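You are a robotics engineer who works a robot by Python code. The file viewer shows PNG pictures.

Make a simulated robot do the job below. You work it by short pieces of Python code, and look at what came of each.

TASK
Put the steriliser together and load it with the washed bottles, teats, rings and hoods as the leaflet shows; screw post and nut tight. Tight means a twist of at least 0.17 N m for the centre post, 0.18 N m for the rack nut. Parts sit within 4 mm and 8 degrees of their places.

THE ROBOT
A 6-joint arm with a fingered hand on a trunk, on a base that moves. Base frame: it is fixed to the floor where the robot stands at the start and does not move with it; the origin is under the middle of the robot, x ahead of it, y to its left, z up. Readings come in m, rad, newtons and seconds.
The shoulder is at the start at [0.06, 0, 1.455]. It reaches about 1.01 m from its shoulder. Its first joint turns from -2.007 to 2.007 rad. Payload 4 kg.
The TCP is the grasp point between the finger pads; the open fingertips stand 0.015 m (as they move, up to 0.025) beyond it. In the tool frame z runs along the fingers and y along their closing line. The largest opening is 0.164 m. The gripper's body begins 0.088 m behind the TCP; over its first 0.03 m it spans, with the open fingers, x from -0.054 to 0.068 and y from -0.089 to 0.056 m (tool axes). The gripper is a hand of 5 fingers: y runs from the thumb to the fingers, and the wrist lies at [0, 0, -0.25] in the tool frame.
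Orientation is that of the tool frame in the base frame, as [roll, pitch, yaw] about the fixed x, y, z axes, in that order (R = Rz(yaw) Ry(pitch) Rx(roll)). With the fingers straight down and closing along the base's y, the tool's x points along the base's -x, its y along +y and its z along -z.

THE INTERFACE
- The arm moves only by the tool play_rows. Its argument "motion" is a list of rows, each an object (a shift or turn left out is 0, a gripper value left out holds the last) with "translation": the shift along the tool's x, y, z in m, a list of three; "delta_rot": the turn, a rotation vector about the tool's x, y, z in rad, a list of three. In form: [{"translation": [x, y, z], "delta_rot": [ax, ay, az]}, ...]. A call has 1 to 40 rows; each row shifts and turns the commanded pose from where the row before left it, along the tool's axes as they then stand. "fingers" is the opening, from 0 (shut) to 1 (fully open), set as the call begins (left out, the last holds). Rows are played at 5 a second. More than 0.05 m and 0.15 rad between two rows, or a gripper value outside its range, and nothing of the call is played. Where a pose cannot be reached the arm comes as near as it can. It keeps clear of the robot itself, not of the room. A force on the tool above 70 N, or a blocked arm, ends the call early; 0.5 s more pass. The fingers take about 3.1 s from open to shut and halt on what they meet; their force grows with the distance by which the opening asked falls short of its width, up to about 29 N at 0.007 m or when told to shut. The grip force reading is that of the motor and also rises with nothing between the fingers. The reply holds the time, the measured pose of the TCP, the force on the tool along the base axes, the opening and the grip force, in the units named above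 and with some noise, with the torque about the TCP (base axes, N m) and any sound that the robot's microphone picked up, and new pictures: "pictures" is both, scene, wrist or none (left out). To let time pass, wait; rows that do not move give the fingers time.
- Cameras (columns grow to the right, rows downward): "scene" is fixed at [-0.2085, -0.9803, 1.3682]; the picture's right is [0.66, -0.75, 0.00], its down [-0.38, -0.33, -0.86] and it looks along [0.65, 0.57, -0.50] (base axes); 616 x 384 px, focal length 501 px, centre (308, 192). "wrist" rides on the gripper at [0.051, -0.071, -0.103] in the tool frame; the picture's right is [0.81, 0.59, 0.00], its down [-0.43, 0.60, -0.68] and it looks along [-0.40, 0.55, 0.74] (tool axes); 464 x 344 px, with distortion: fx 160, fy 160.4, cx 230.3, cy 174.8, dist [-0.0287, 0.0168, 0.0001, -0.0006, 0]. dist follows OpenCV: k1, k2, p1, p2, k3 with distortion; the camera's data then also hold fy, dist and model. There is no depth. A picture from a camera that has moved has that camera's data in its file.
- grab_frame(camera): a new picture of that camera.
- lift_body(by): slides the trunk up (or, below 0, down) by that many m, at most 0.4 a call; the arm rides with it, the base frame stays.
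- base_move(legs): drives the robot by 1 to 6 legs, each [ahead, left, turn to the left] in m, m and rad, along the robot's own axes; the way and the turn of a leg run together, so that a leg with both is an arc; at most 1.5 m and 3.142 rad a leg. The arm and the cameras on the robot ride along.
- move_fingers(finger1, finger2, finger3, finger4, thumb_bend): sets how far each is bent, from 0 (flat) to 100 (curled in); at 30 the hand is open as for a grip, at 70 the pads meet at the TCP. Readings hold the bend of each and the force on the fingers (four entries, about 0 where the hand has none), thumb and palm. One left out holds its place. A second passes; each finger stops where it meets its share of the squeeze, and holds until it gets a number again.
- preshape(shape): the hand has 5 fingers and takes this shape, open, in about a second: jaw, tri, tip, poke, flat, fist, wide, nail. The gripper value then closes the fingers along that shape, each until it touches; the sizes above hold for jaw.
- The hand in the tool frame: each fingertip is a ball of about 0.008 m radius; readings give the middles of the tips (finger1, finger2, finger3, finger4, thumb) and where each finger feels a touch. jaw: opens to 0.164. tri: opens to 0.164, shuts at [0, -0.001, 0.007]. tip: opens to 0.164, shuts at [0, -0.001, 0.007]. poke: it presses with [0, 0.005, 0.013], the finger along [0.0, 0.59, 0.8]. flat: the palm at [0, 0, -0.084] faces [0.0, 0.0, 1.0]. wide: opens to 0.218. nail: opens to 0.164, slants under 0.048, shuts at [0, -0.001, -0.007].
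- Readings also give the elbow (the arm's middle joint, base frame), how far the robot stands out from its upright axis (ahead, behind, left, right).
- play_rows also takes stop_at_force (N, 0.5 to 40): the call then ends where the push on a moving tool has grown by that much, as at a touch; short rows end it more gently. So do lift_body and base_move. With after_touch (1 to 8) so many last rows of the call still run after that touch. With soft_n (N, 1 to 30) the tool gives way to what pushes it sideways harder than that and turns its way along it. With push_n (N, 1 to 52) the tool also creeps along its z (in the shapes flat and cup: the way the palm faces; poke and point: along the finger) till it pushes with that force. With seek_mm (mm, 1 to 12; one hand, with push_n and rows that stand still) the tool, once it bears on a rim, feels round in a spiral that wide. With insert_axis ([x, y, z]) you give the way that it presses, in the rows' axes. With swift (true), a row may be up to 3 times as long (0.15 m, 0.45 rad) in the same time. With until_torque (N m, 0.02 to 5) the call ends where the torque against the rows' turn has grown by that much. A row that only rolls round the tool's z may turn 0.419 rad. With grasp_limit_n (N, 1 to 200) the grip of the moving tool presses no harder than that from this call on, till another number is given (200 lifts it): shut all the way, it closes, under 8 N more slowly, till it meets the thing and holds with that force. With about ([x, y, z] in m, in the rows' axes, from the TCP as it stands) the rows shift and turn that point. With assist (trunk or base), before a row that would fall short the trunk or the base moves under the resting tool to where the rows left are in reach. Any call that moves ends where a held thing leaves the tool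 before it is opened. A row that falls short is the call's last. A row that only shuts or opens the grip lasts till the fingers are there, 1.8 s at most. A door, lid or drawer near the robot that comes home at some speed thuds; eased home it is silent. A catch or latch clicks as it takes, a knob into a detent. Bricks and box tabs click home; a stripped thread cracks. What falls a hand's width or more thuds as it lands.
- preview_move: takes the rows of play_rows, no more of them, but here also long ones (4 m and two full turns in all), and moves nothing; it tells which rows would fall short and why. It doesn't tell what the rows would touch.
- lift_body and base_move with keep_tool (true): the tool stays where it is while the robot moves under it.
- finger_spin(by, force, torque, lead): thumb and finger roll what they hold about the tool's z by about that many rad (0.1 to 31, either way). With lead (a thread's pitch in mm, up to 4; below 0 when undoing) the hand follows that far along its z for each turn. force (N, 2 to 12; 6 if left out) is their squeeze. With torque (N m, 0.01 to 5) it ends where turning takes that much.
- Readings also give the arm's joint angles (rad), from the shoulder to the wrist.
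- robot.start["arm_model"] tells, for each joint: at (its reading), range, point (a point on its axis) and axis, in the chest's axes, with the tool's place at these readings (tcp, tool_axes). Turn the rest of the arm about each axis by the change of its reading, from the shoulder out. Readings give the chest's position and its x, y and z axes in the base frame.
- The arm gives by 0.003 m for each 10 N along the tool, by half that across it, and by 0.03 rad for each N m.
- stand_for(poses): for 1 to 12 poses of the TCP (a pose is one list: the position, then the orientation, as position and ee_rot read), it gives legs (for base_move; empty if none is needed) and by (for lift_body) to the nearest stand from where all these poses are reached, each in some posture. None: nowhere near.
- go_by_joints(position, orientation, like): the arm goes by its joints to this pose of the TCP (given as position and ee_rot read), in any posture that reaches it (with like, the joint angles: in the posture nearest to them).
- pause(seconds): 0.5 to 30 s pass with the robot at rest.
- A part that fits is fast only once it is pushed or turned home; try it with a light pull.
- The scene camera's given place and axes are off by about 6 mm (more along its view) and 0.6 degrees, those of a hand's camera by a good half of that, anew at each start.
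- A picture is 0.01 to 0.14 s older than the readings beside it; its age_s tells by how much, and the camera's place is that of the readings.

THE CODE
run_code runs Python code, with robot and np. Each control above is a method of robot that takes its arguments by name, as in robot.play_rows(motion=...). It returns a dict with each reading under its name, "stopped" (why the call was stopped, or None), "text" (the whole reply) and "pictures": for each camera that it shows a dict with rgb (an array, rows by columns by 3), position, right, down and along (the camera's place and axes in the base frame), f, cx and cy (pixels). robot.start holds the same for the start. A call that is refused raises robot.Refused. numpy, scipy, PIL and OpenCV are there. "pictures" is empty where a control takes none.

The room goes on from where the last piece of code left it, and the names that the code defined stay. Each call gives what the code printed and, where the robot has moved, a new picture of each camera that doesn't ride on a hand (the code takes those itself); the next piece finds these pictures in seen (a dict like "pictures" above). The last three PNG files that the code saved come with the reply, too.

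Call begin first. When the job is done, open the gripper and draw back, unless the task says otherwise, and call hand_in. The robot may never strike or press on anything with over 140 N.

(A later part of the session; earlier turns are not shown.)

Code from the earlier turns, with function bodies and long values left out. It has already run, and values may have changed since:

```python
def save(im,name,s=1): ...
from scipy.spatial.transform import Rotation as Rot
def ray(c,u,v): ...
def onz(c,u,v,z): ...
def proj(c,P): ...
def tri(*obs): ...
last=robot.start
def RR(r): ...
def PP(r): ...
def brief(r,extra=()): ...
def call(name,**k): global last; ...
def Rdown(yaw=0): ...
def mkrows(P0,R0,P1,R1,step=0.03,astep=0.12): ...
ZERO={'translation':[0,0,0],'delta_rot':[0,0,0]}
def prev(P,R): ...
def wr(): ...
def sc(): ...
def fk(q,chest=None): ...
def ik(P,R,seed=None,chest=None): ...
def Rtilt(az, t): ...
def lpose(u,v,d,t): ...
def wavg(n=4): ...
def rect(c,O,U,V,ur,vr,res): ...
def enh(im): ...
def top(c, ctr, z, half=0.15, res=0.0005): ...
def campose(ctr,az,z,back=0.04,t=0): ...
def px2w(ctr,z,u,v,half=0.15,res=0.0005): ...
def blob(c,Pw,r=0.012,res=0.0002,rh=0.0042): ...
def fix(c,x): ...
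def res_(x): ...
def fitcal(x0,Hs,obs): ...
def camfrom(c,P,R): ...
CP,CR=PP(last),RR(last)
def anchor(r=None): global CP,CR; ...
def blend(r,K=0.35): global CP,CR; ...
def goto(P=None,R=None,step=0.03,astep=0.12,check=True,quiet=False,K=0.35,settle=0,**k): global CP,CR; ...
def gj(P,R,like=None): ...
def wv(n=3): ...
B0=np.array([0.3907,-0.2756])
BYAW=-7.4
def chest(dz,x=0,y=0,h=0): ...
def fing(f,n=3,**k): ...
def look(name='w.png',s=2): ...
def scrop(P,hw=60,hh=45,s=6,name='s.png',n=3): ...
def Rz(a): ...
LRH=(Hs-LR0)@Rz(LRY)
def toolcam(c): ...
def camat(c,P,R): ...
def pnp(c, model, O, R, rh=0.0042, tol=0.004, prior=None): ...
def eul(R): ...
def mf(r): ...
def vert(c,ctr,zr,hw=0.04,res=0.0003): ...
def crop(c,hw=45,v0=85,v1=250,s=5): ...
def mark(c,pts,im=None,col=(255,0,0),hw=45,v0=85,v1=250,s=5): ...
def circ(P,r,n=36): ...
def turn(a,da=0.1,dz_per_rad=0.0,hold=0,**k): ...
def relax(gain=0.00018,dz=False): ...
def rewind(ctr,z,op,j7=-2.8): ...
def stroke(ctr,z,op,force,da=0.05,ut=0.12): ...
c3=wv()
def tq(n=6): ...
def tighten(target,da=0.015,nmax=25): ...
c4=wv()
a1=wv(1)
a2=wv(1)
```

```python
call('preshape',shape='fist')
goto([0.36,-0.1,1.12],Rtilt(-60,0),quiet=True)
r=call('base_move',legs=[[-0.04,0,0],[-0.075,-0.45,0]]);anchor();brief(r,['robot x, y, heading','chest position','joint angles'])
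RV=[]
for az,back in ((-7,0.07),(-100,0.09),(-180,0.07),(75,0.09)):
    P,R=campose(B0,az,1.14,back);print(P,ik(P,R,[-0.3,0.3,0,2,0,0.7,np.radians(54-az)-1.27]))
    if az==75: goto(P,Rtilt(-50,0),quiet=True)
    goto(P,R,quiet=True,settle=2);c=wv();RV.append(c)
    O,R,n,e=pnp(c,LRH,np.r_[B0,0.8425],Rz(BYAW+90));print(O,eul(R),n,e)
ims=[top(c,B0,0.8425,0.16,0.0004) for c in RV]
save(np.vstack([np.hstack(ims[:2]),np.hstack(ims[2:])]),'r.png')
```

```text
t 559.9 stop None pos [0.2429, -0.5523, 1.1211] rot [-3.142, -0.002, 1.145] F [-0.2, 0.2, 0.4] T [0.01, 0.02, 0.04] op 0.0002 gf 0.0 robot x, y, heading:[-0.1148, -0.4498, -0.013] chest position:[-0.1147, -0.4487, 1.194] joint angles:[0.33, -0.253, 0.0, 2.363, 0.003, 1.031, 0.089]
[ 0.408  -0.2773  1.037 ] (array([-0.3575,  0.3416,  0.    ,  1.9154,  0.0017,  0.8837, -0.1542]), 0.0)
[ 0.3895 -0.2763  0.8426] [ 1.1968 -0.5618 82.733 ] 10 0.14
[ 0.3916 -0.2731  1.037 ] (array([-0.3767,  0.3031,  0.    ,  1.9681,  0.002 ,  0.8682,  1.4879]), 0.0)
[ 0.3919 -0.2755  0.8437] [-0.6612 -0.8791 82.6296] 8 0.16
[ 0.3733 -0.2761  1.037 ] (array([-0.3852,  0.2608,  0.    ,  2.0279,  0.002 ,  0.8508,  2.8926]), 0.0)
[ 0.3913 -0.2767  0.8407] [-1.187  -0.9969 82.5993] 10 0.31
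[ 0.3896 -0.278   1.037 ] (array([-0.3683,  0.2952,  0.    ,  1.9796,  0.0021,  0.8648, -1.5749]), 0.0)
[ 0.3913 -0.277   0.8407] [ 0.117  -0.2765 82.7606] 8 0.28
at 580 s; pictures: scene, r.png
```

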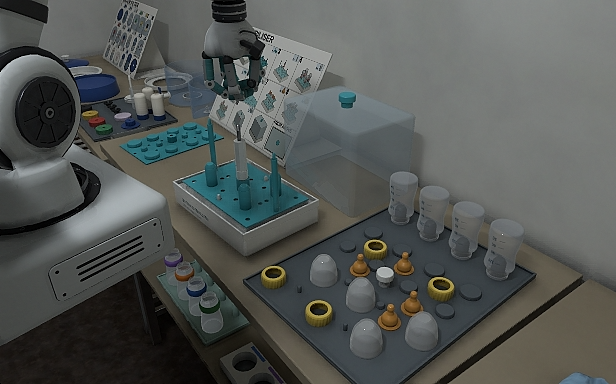

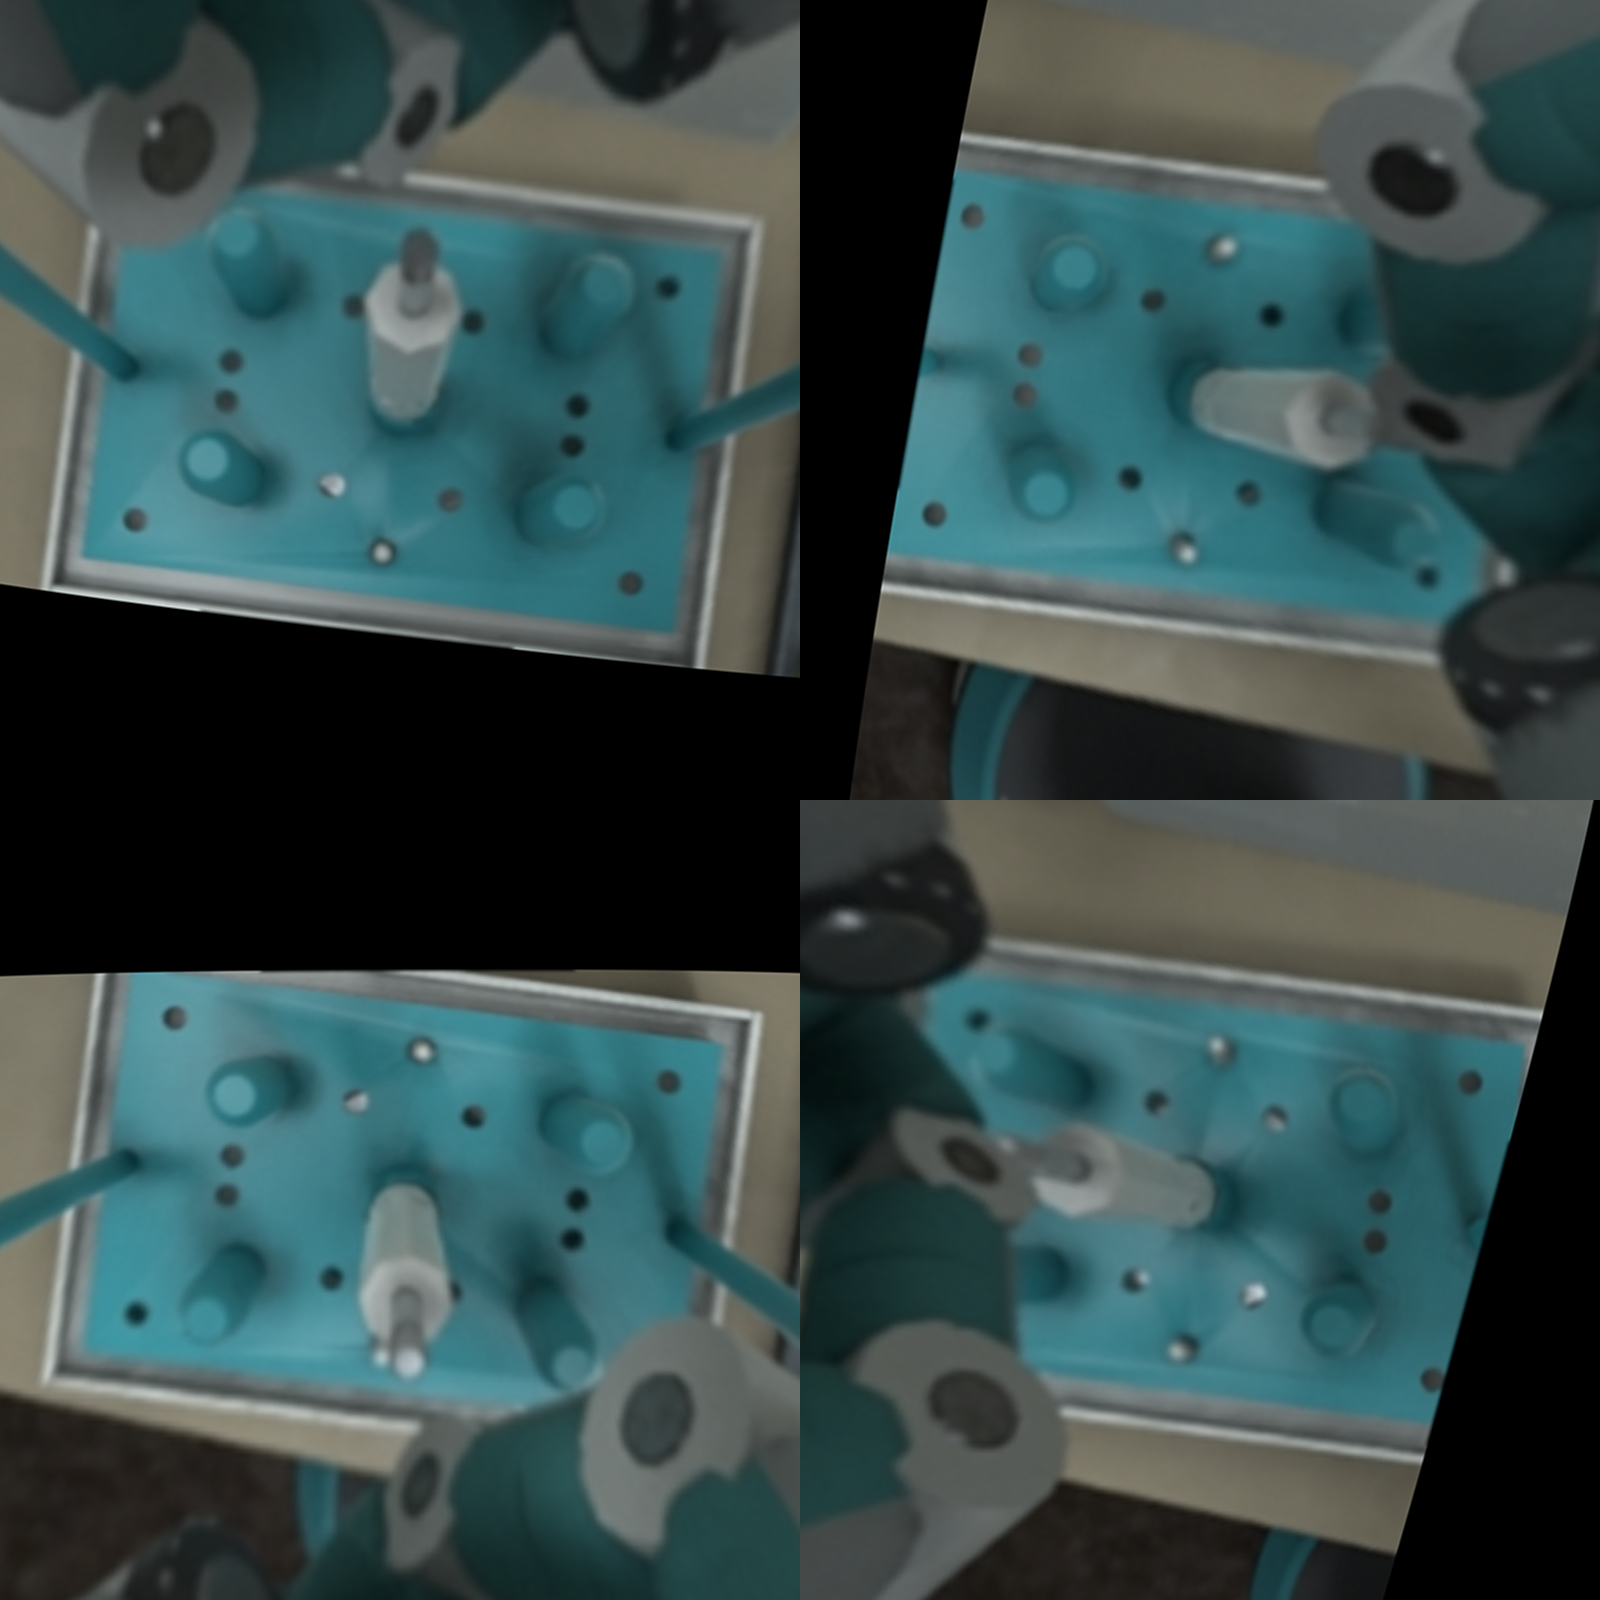

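```python
def tritop(views,ctr,z,half,res,pts):
    obs=[]
    for i,(u,v) in pts.items():
        obs.append((views[i],*proj(views[i],px2w(ctr,z,u,v,half,res))))
    return tri(*obs)
for pts in ({0:(237,237),1:(274,267),2:(233,296),3:(199,255)},{0:(604,292),2:(601,340),3:(563,303)},{0:(207,460),1:(246,493),2:(205,518)},{0:(573,508),2:(572,566),3:(533,523)}):
    P,e=tritop(RV,B0,0.8425,0.16,0.0004,pts);print(P,e,(P-[0.391,-0.2764,0.8425])@Rz(82.68))
call('preshape',shape='jaw');fing(0.6,3);call('preshape',shape='fist')
goto([0.40,-0.45,1.06],Rtilt(-14,0),quiet=True)
BT=[]
for cxy,az in (((0.50,-0.58),-14),((0.48,-0.72),-14),((0.55,-0.76),70),((0.56,-0.58),-100),((0.63,-0.66),-180)):
    P,R=campose(cxy,az,1.12,0);print(P,ik(P,R))
    if az==-100: goto([0.52,-0.66,1.02],Rtilt(-14,0),quiet=True)
    goto(P,R,quiet=True,settle=2);BT.append(wv())
BC=(0.56,-0.66)
ims=[top(c,BC,0.89,0.16,0.0005) for c in BT];ims.append(ims[0]*0)
save(np.clip(np.vstack([np.hstack(ims[:3]),np.hstack(ims[3:])])*1.3,0,255).astype(np.uint8),'r.png')
scrop(np.r_[BC,0.85],85,65,7);
```

```text
[ 0.4368 -0.2194  0.8875] [0.0007, 0.0015, 0.001, 0.0005] [ 0.0623 -0.0381  0.045 ]
[ 0.4202 -0.3443  0.8838] [0.0014, 0.0005, 0.0013] [-0.0636 -0.0376  0.0413]
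[ 0.361  -0.2097  0.8884] [0.0009, 0.001, 0.0001] [0.0623 0.0383 0.0459]
[ 0.3448 -0.3334  0.8876] [0.0007, 0.0005, 0.0009] [-0.0624  0.0386  0.0451]
[ 0.5849 -0.6007  1.017 ] (array([ 0.2331,  0.7894,  0.    ,  1.2487,  0.0023,  1.1025, -0.6227]), 0.0)
[ 0.5649 -0.7407  1.017 ] (array([ 0.4386,  0.8758,  0.    ,  1.0939,  0.0024,  1.1703, -0.828 ]), 0.0)
[ 0.5795 -0.6777  1.017 ] (array([ 0.3445,  0.837 ,  0.    ,  1.1622,  0.0016,  1.1405, -2.1998]), 0.0)
[ 0.5453 -0.6662  1.017 ] (array([0.3463, 0.7277, 0.    , 1.3515, 0.002 , 1.0605, 0.7652]), 0.0)
[ 0.5426 -0.6605  1.017 ] (array([0.3391, 0.716 , 0.    , 1.3718, 0.0019, 1.0521, 2.1686]), 0.0)
at 607 s; pictures: scene, r.png, s.png
```

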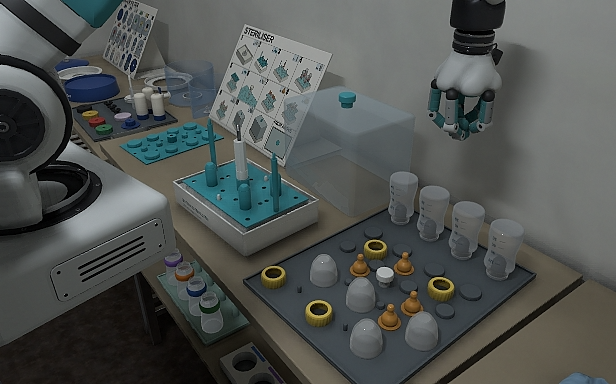

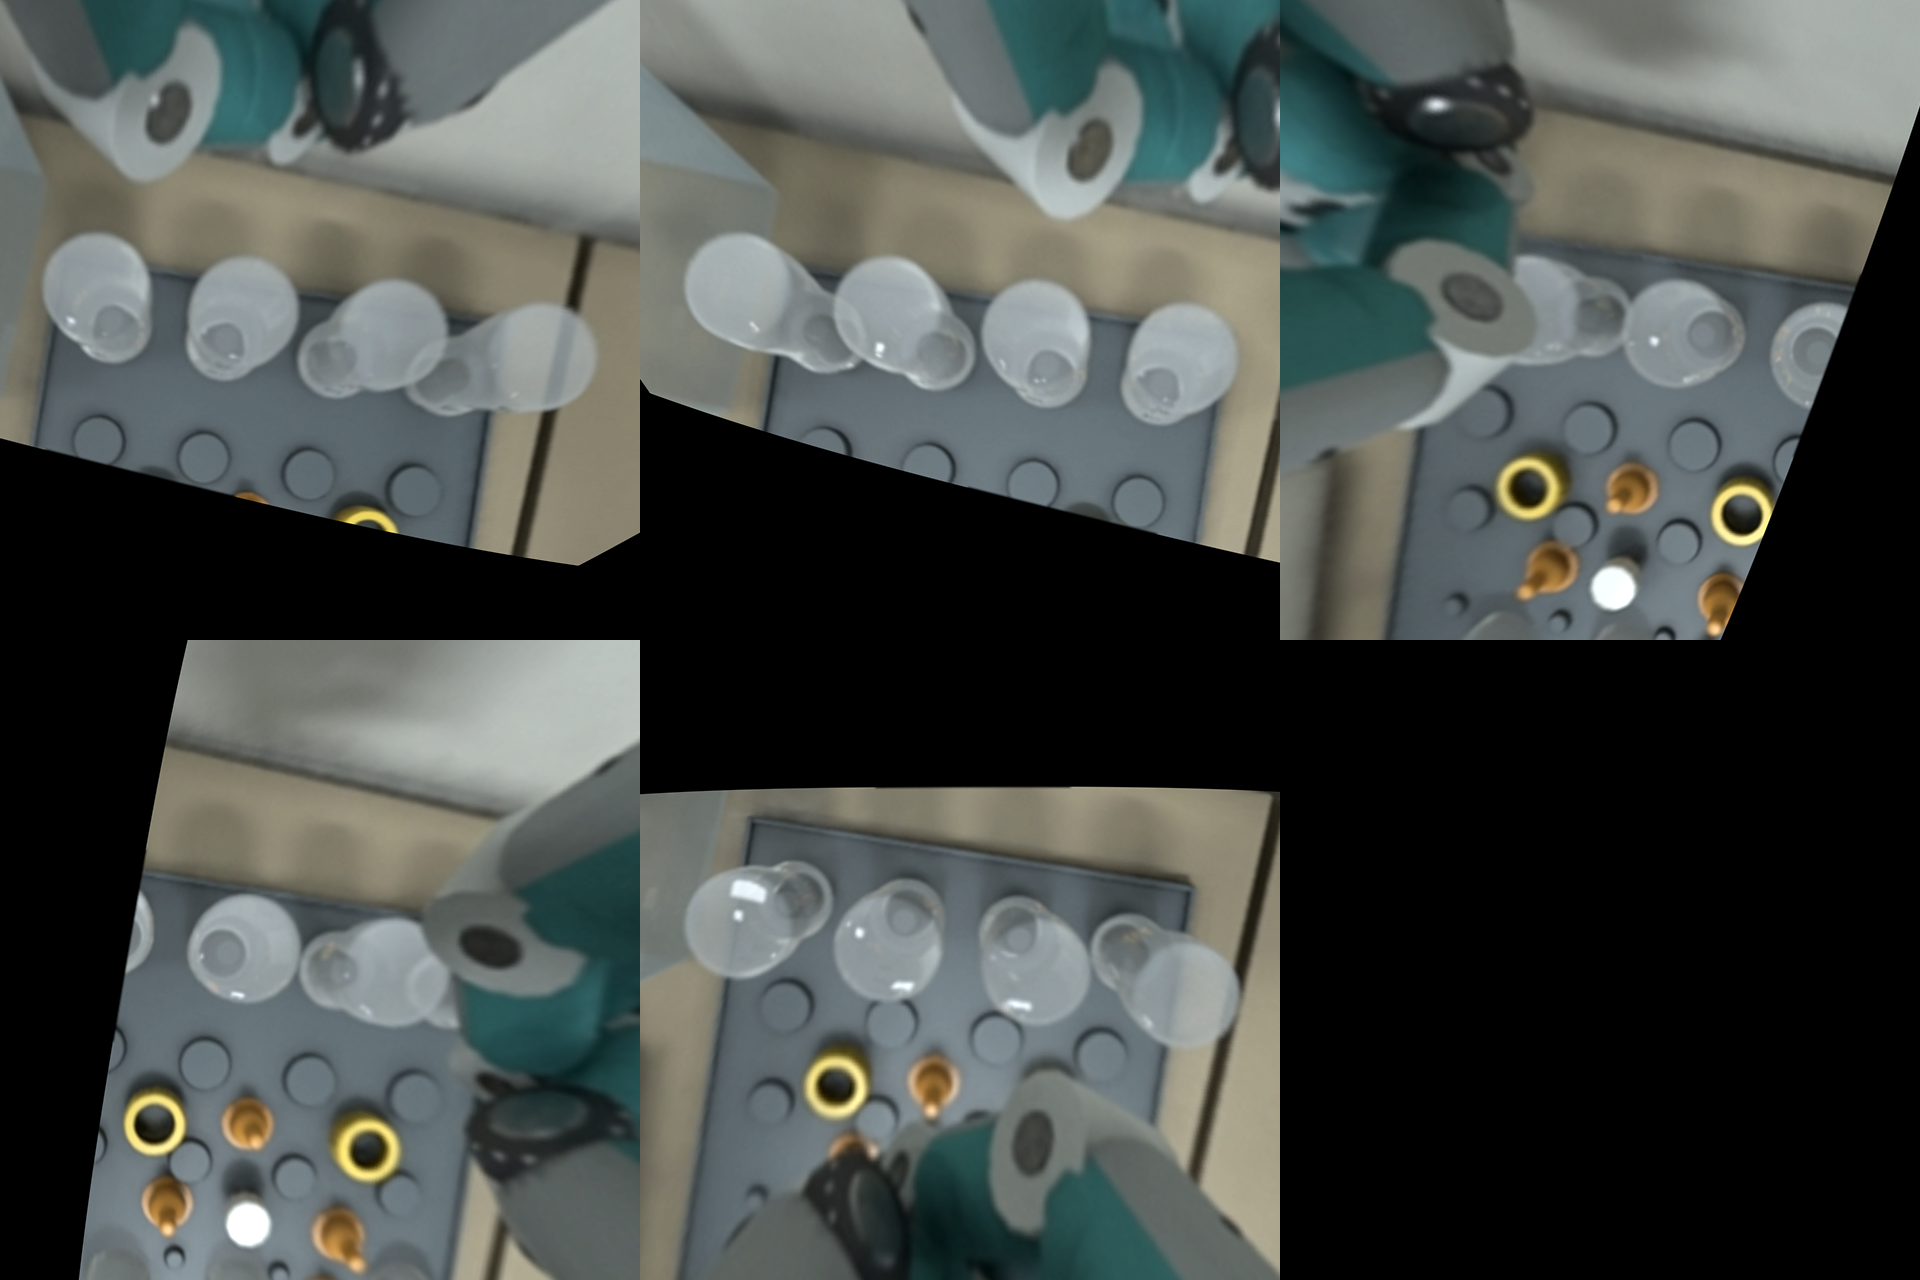

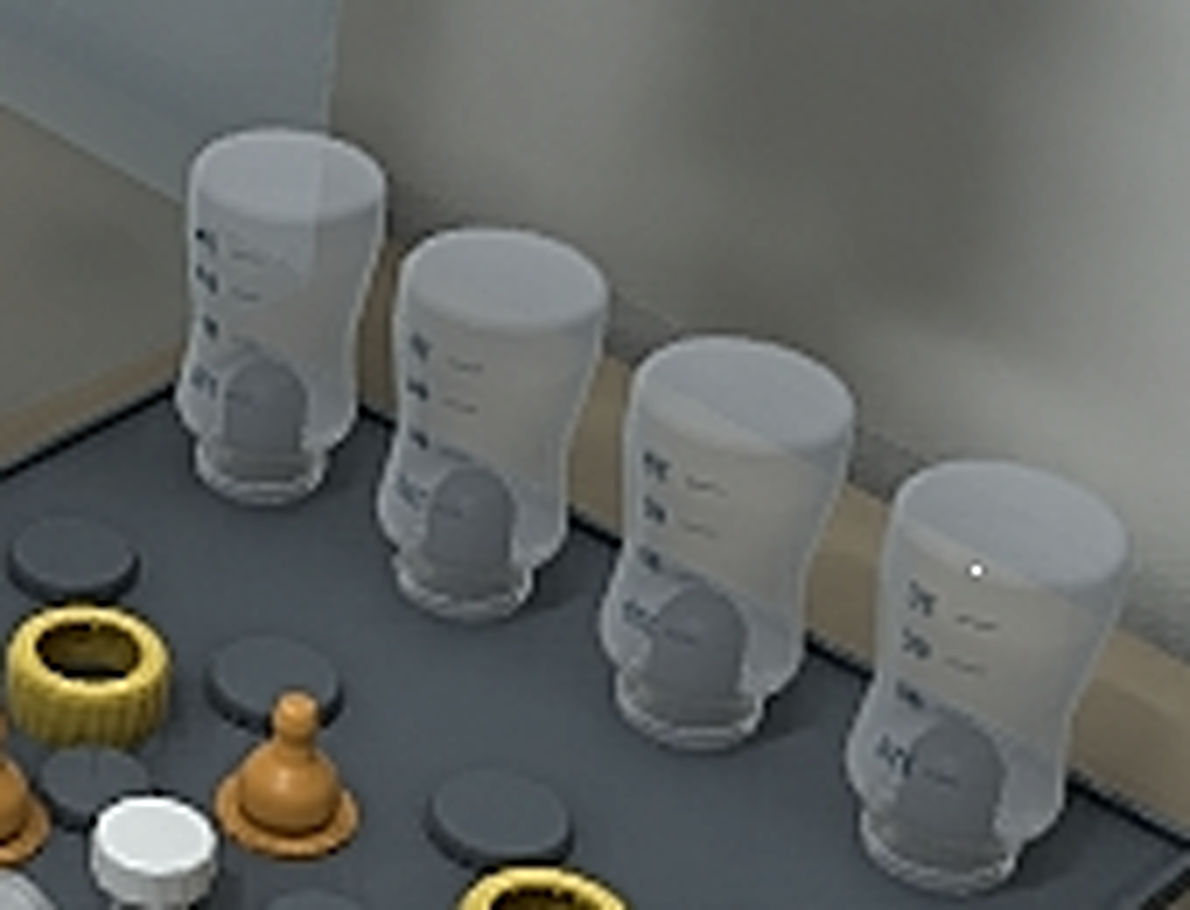

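```python
B0=np.array([0.3909,-0.2760]);RY=82.68
BOT=[np.array(x) for x in ((0.5417,-0.7718),(0.5535,-0.6975),(0.566,-0.6232),(0.5778,-0.549))]
def rk(l,s): return B0+(Rz(RY)@np.array([l,s,0]))[:2]
def pickaz(fd,lo=-50): return (fd-lo)%72+lo
PEG=[(rk(a*0.0625,b*0.038),pickaz(RY+fd)) for a,b,fd in ((1,-1,59),(1,1,-59),(-1,-1,121),(-1,1,-121))]
print(PEG)
def at(xy,z,az,**k): return goto([xy[0],xy[1],z],Rtilt(az,0),**k)
at((0.5,-0.72),1.02,-27,quiet=True)
call('preshape',shape='jaw');fing(0.42,6)
at(BOT[0],0.93,-27,quiet=True,settle=1)
at(BOT[0],0.884,-27,step=0.004,stop_at_force=3,settle=2);print(last['finger forces'])
c0=look();scrop(np.r_[BOT[0],0.88],70,70,6);
```

```text
[(array([ 0.4366, -0.2189]), -2.319999999999993), (array([ 0.3612, -0.2092]), -48.31999999999999), (array([ 0.4206, -0.3428]), -12.319999999999993), (array([ 0.3452, -0.3331]), -38.31999999999999)]
t 620.2 stop None pos [0.5423, -0.7709, 0.8832] rot [3.139, 0.002, 1.726] F [-0.5, 0.5, 0.2] T [0.0, 0.02, -0.03] op 0.0687 gf 0.0
[0.0, 0.1, 0.0, 0.0, 0.1, 0.0]
at 620 s; pictures: scene, w.png, s.png
```

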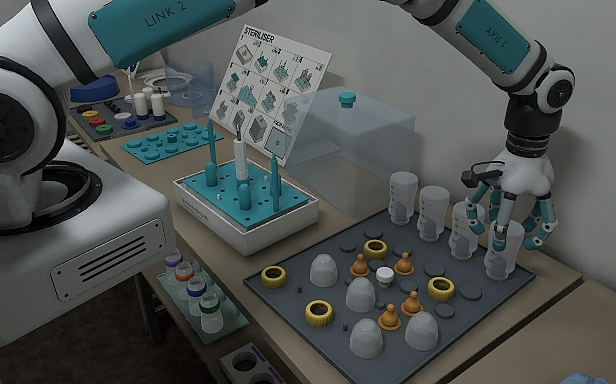

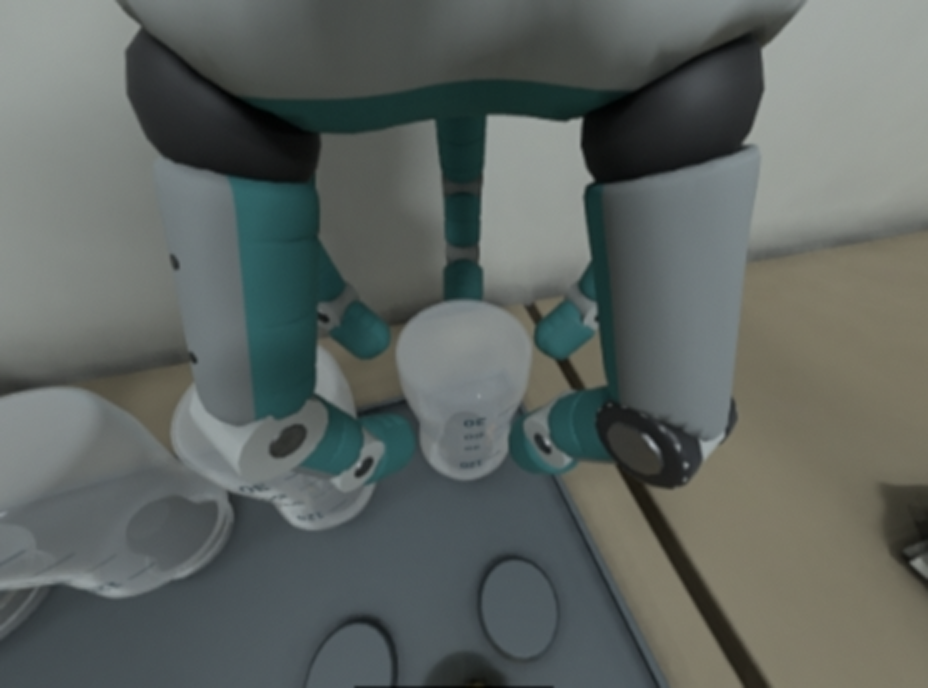

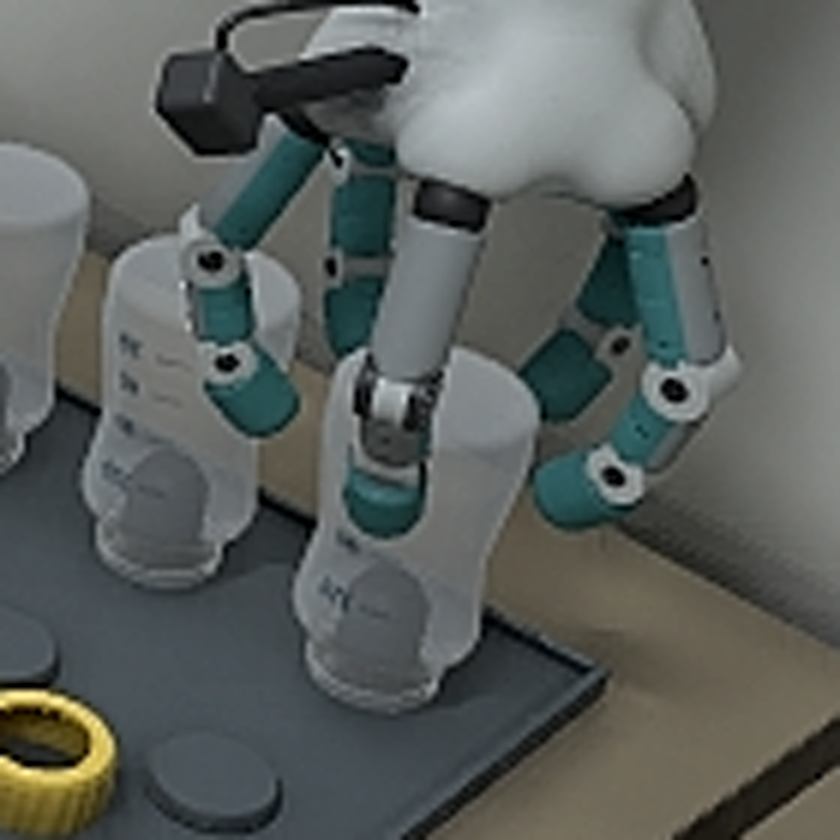

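```python
def grip(force,n=8,maxn=5):
    r=fing(0,n,grasp_limit_n=force)
    for i in range(maxn):
        if r['finger_force']>0.85*force: break
        r=call('play_rows',motion=[ZERO]*4)
    brief(r,['finger forces']);return r
grip(10)
r=goto(CP+[0,0,0.06],step=0.004,stop_at_force=5,settle=2);print(mf(r))
c1=wv()
at(BOT[0],1.02,-27,step=0.02,quiet=True)
at((0.45,-0.60),1.10,-27,step=0.02,quiet=True)
xy,az=PEG[0]
at(xy,1.10,az,step=0.02,quiet=True,settle=1)
at(xy,0.995,az,step=0.01,stop_at_force=3,settle=2)
c2=wv()
save(np.hstack([crop(c0,55,120,270,4),crop(c1,55,120,270,4),mark(c2,circ(np.r_[xy,0.8425],0.013)+circ(np.r_[xy,c2['P'][2]+0.004],0.027),hw=55,v0=120,v1=270,s=4)]),'w.png');scrop(np.r_[xy,0.93],60,60,7);
```

```text
t 622.6 stop None pos [0.5422, -0.7709, 0.8832] rot [3.139, 0.002, 1.726] F [0.5, 0.2, -0.1] T [-0.01, 0.0, 0.01] op 0.0491 gf 10.2 finger forces:[8.6, 7.8, 9.3, 7.8, 8.7, 0.0]
t 626.2 stop None pos [0.5429, -0.7727, 0.9421] rot [3.139, 0.002, 1.726] F [-0.5, -0.4, -0.3] T [0.05, 0.0, 0.04] op 0.0491 gf 10.1
[-0.29, -0.03, -0.13]
t 640.0 stop None pos [0.4348, -0.2196, 0.9957] rot [3.139, 0.001, 2.16] F [0.3, 0.2, -0.3] T [0.03, 0.0, 0.0] op 0.0487 gf 10.7
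at 640 s; pictures: scene, w.png, s.png
```

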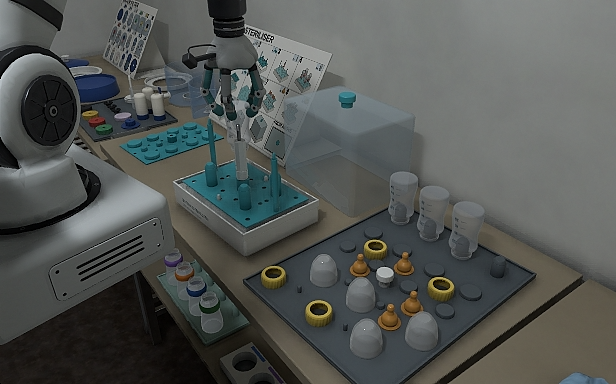

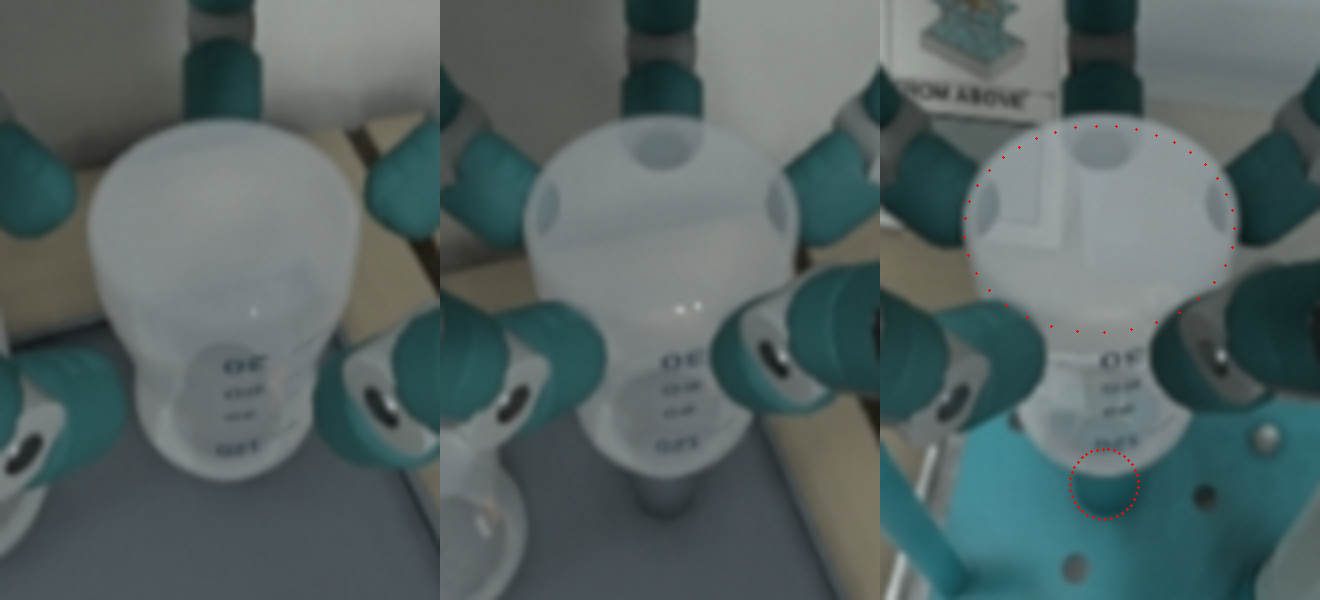

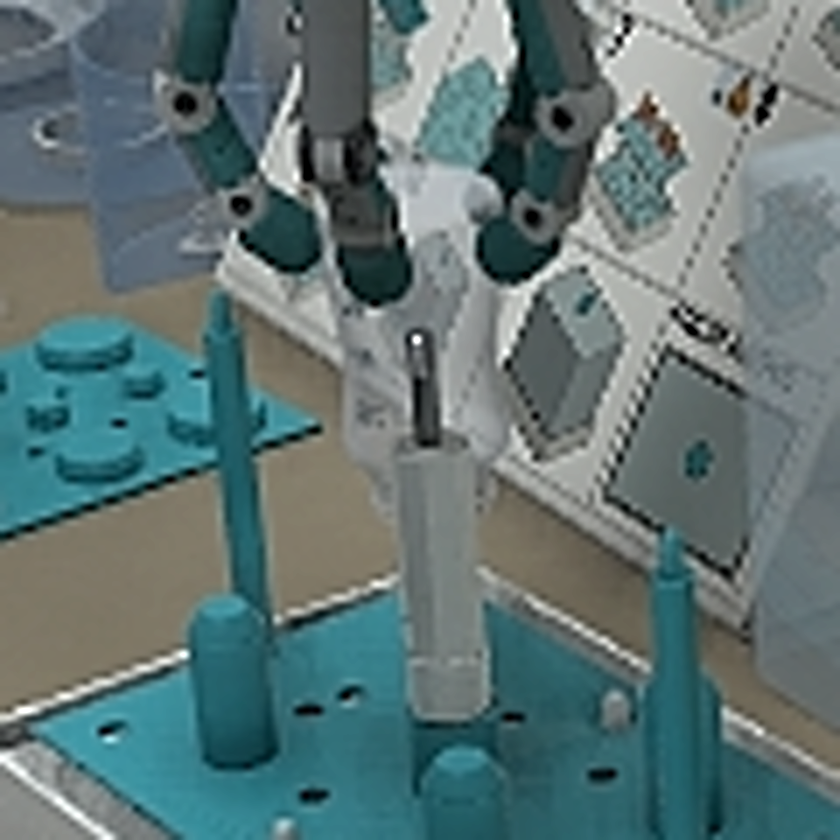

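```python
def lower(xy,zexp,az,f=3,over=0.005,near=0.006,step=0.003):
    r=at(xy,zexp+near,az,step=step,stop_at_force=f,check=False,settle=3,quiet=True,K=0.15)
    if r['stopped']: print('early stop',mf(r));return False
    print('near',r['position'],mf(r))
    r=at(xy,zexp-over,az,step=0.001,stop_at_force=f,check=False,quiet=True,K=0.15)
    print('down',r['position'],r['wrist_force'],bool(r['stopped']),r['finger forces'])
    return bool(r['stopped']) and abs(r['position'][2]-zexp)<0.004
ok=lower(xy,0.9375,az);print(ok)
c3=look();scrop(np.r_[xy,0.91],60,60,7);
```

```text
near [0.436, -0.2189, 0.9428] [0.16, 0.19, -0.02]
t 646.9 stop stopped in row 10: the force on the tool changed by as much as was asked; the commanded pose now lies on the row's line, as far along as the tool got pos [0.436, -0.2185, 0.9355] rot [3.139, 0.001, 2.16] F [-0.2, 0.0, -0.9] T [0.0, -0.03, 0.01] op 0.0488 gf 9.7
down [0.436, -0.2185, 0.9355] [-0.2, 0.0, -0.9] True [8.2, 9.2, 9.5, 8.6, 9.3, 0.0]
True
at 647 s; pictures: scene, w.png, s.png
```

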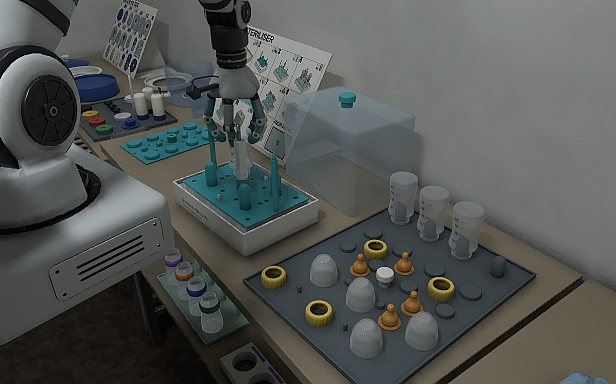

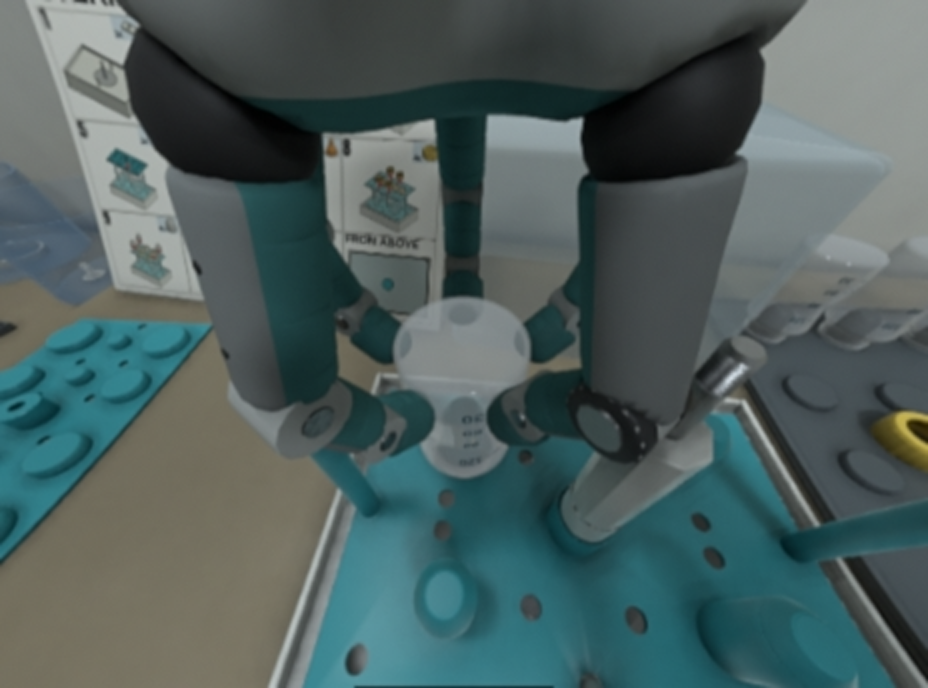

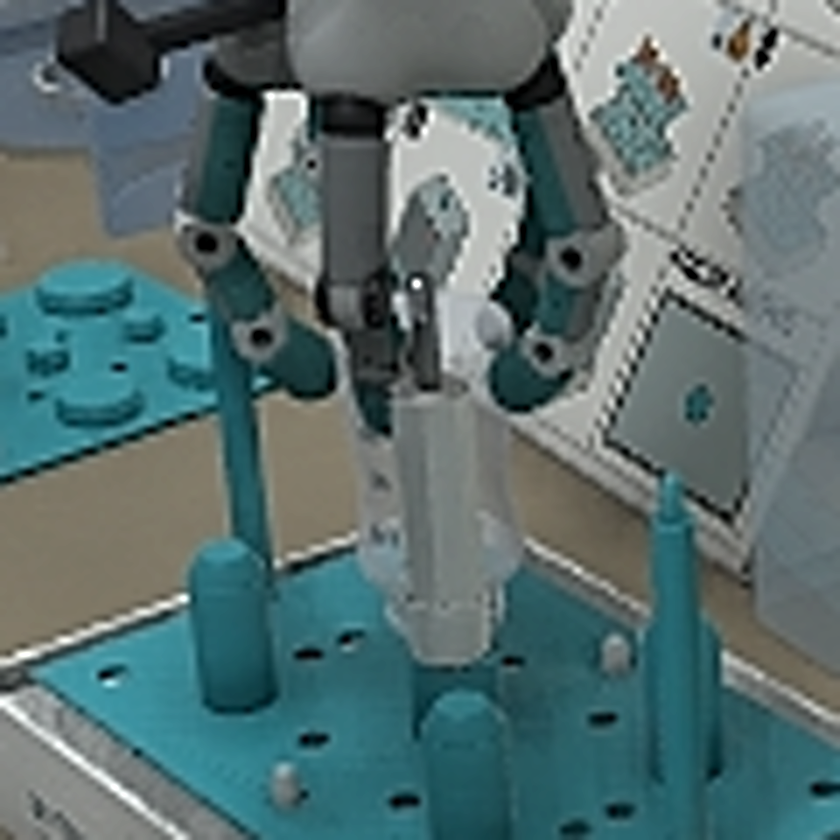

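```python
def release(op,zup,n=6):
    r=fing(op,n)
    for i in range(3):
        if r['finger_force']<1: break
        r=call('play_rows',motion=[ZERO]*3)
    print('open',r['opening'],r['finger forces'],r['wrist_force'])
    goto([CP[0],CP[1],zup],step=0.005,stop_at_force=3,quiet=True)
release(0.39,1.0)
def bottle(i,azp=-27):
    goto([CP[0],CP[1],1.05],quiet=True)
    at((0.45,-0.60),1.05,azp,quiet=True)
    fing(0.41,2)
    at(BOT[i],0.98,azp,quiet=True)
    at(BOT[i],0.92,azp,quiet=True,settle=2,step=0.015)
    at(BOT[i],0.884,azp,step=0.004,stop_at_force=3,settle=2);print(last['finger forces'])
    c0=wv()
    r=grip(10);assert 0.045<r['opening']<0.055
    r=goto(CP+[0,0,0.06],step=0.004,stop_at_force=5,settle=2)
    at(BOT[i],1.02,azp,step=0.02,quiet=True)
    at((0.45,-0.62),1.10,azp,step=0.02,quiet=True)
    xy,az=PEG[i]
    at(xy,1.10,az,step=0.02,quiet=True,settle=1)
    at(xy,0.995,az,step=0.01,stop_at_force=3,settle=2)
    c2=wv()
    ok=lower(xy,0.936,az);c3=wv()
    save(np.hstack([crop(c0,55,120,270,4),crop(c2,55,120,270,4),crop(c3,55,120,270,4)]),f'w{i}.png')
    assert ok
    release(0.39,1.0)
bottle(1)
scrop(np.r_[B0,0.90],90,70,5);
```

```text
open 0.0643 [0.1, 0.1, 0.1, 0.0, 0.0, 0.0] [0.0, -0.4, -0.2]
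t 663.2 stop None pos [0.5535, -0.6975, 0.8831] rot [-3.141, -0.002, 1.73] F [-1.3, -0.2, 0.6] T [0.0, 0.01, 0.0] op 0.0674 gf 0.1
[0.0, 0.1, 0.0, 0.0, 0.0, 0.0]
t 665.6 stop None pos [0.5535, -0.6975, 0.8831] rot [-3.141, -0.002, 1.73] F [0.0, -0.7, 0.0] T [0.02, -0.02, -0.01] op 0.0475 gf 10.1 finger forces:[8.7, 8.7, 9.7, 7.4, 9.8, 0.0]
t 669.7 stop None pos [0.5539, -0.697, 0.9436] rot [-3.141, -0.002, 1.73] F [0.0, 0.5, -0.2] T [0.0, 0.02, 0.05] op 0.0477 gf 10.1
t 683.2 stop None pos [0.3627, -0.2074, 0.9939] rot [3.141, 0.002, 1.358] F [-0.5, -0.3, -1.4] T [0.01, 0.04, 0.01] op 0.0475 gf 10.0
near [0.3629, -0.207, 0.9417] [0.4, 0.21, -0.35]
t 689.5 stop stopped in row 7: the force on the tool changed by as much as was asked; the commanded pose now lies on the row's line, as far along as the tool got pos [0.3621, -0.2073, 0.9367] rot [3.141, 0.002, 1.358] F [0.7, 0.3, 1.4] T [-0.01, 0.0, -0.02] op 0.0475 gf 9.8
down [0.3621, -0.2073, 0.9367] [0.7, 0.3, 1.4] True [9.7, 9.8, 10.4, 7.9, 8.7, 0.1]
open 0.0633 [0.0, 0.0, 0.1, 0.1, 0.1, 0.0] [0.4, 0.0, 0.5]
at 695 s; pictures: scene, w1.png, s.png
```

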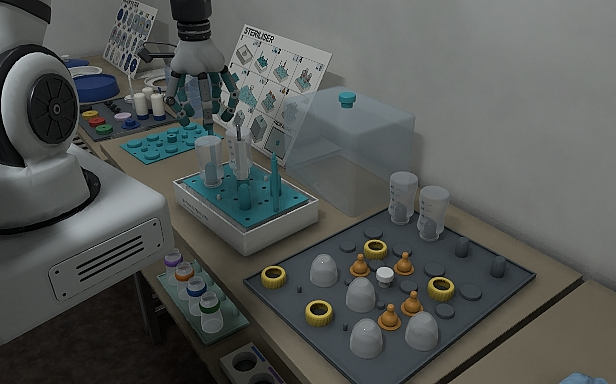

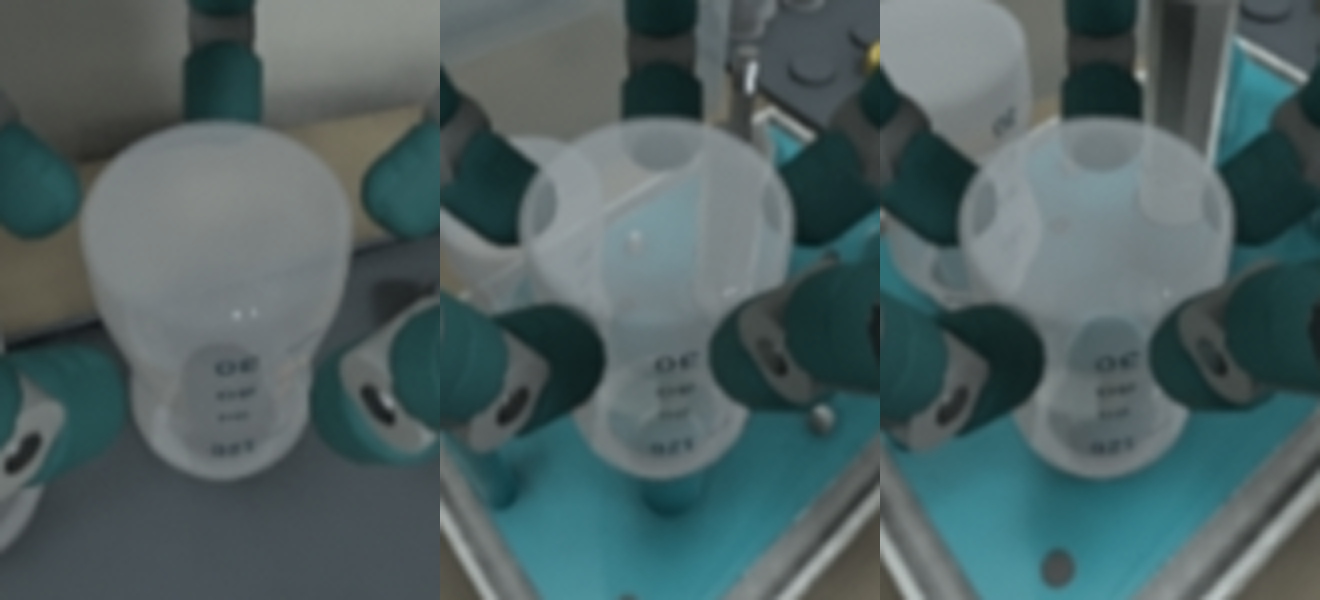

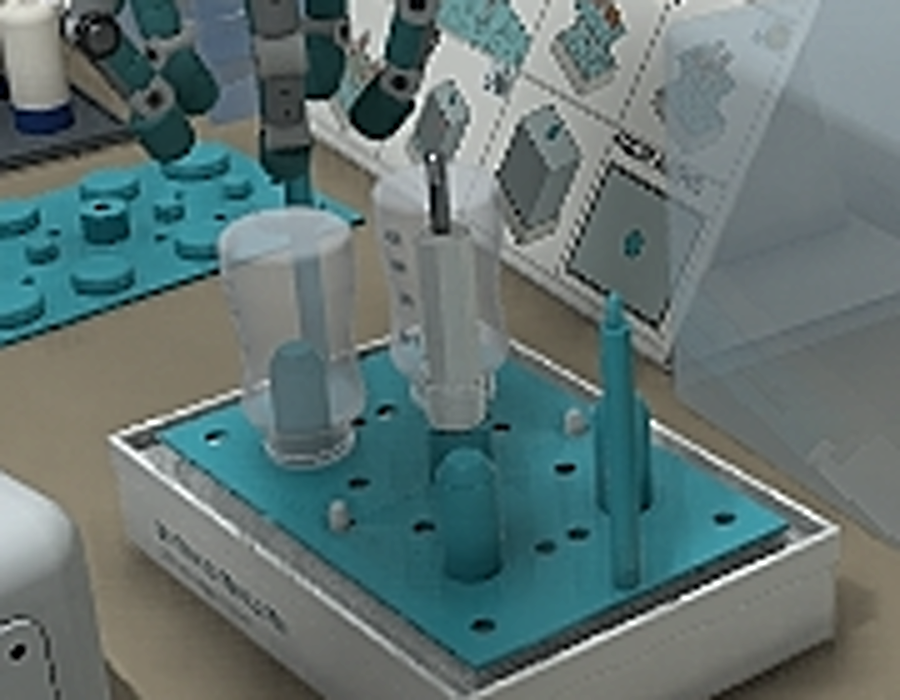

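```python
VAR=1.0;LASTP=CP.copy()
def blend(r,K=0.35):
    global CP,CR,VAR,LASTP
    e=PP(r)-CP;ea=Rot.from_matrix(CR.T@RR(r)).as_rotvec()
    d=np.linalg.norm(CP-LASTP);VAR+=(3.0*d)**2+(0.02 if d>0.002 else 0)
    Kp=VAR/(VAR+0.7);Kr=max(0.25,min(K,0.5))
    if np.abs(r['wrist_force']).max()>4.5: Kp=Kr=0.05
    if np.linalg.norm(e)>0.004 or np.linalg.norm(ea)>0.02: Kp=Kr=1;VAR=0.7
    else: VAR*=1-Kp
    CP=CP+Kp*e;CR=CR@Rot.from_rotvec(Kr*ea).as_matrix();LASTP=CP.copy()
def anchor(r=None):
    global CP,CR,VAR,LASTP
    r=r or last; CP,CR=PP(r),RR(r);VAR=0.7;LASTP=CP.copy()
bottle(2)
scrop(np.r_[B0,0.90],90,70,5);
```

```text
t 705.3 stop None pos [0.5657, -0.6227, 0.8852] rot [-3.14, -0.001, 1.728] F [0.3, 0.1, 0.3] T [0.03, -0.01, 0.0] op 0.067 gf 0.0
[0.0, 0.1, 0.0, 0.0, 0.1, 0.0]
t 707.7 stop None pos [0.5657, -0.6227, 0.8852] rot [-3.14, -0.001, 1.728] F [-0.5, 0.7, 0.2] T [-0.01, 0.01, 0.01] op 0.0478 gf 10.4 finger forces:[9.0, 8.5, 9.6, 9.0, 8.7, 0.0]
t 711.3 stop None pos [0.566, -0.6224, 0.9446] rot [-3.14, -0.001, 1.728] F [-0.2, -0.3, -0.3] T [0.03, 0.01, 0.03] op 0.0483 gf 9.7
t 723.2 stop None pos [0.4199, -0.3422, 0.9946] rot [3.141, 0.005, 1.98] F [0.4, 0.2, -0.5] T [-0.01, -0.05, -0.01] op 0.048 gf 9.8
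near [0.4208, -0.3419, 0.942] [0.11, -0.06, -0.02]
t 729.8 stop stopped in row 8: the force on the tool changed by as much as was asked; the commanded pose now lies on the row's line, as far along as the tool got pos [0.4213, -0.3426, 0.9376] rot [3.141, 0.007, 1.98] F [-0.1, -0.3, 0.7] T [0.01, -0.02, 0.02] op 0.0482 gf 9.6
down [0.4213, -0.3426, 0.9376] [-0.1, -0.3, 0.7] True [10.3, 10.1, 10.4, 9.6, 8.7, 0.0]
open 0.0634 [0.0, 0.1, 0.0, 0.0, 0.1, 0.0] [-0.9, 0.9, 0.4]
at 735 s; pictures: scene, w2.png, s.png
```

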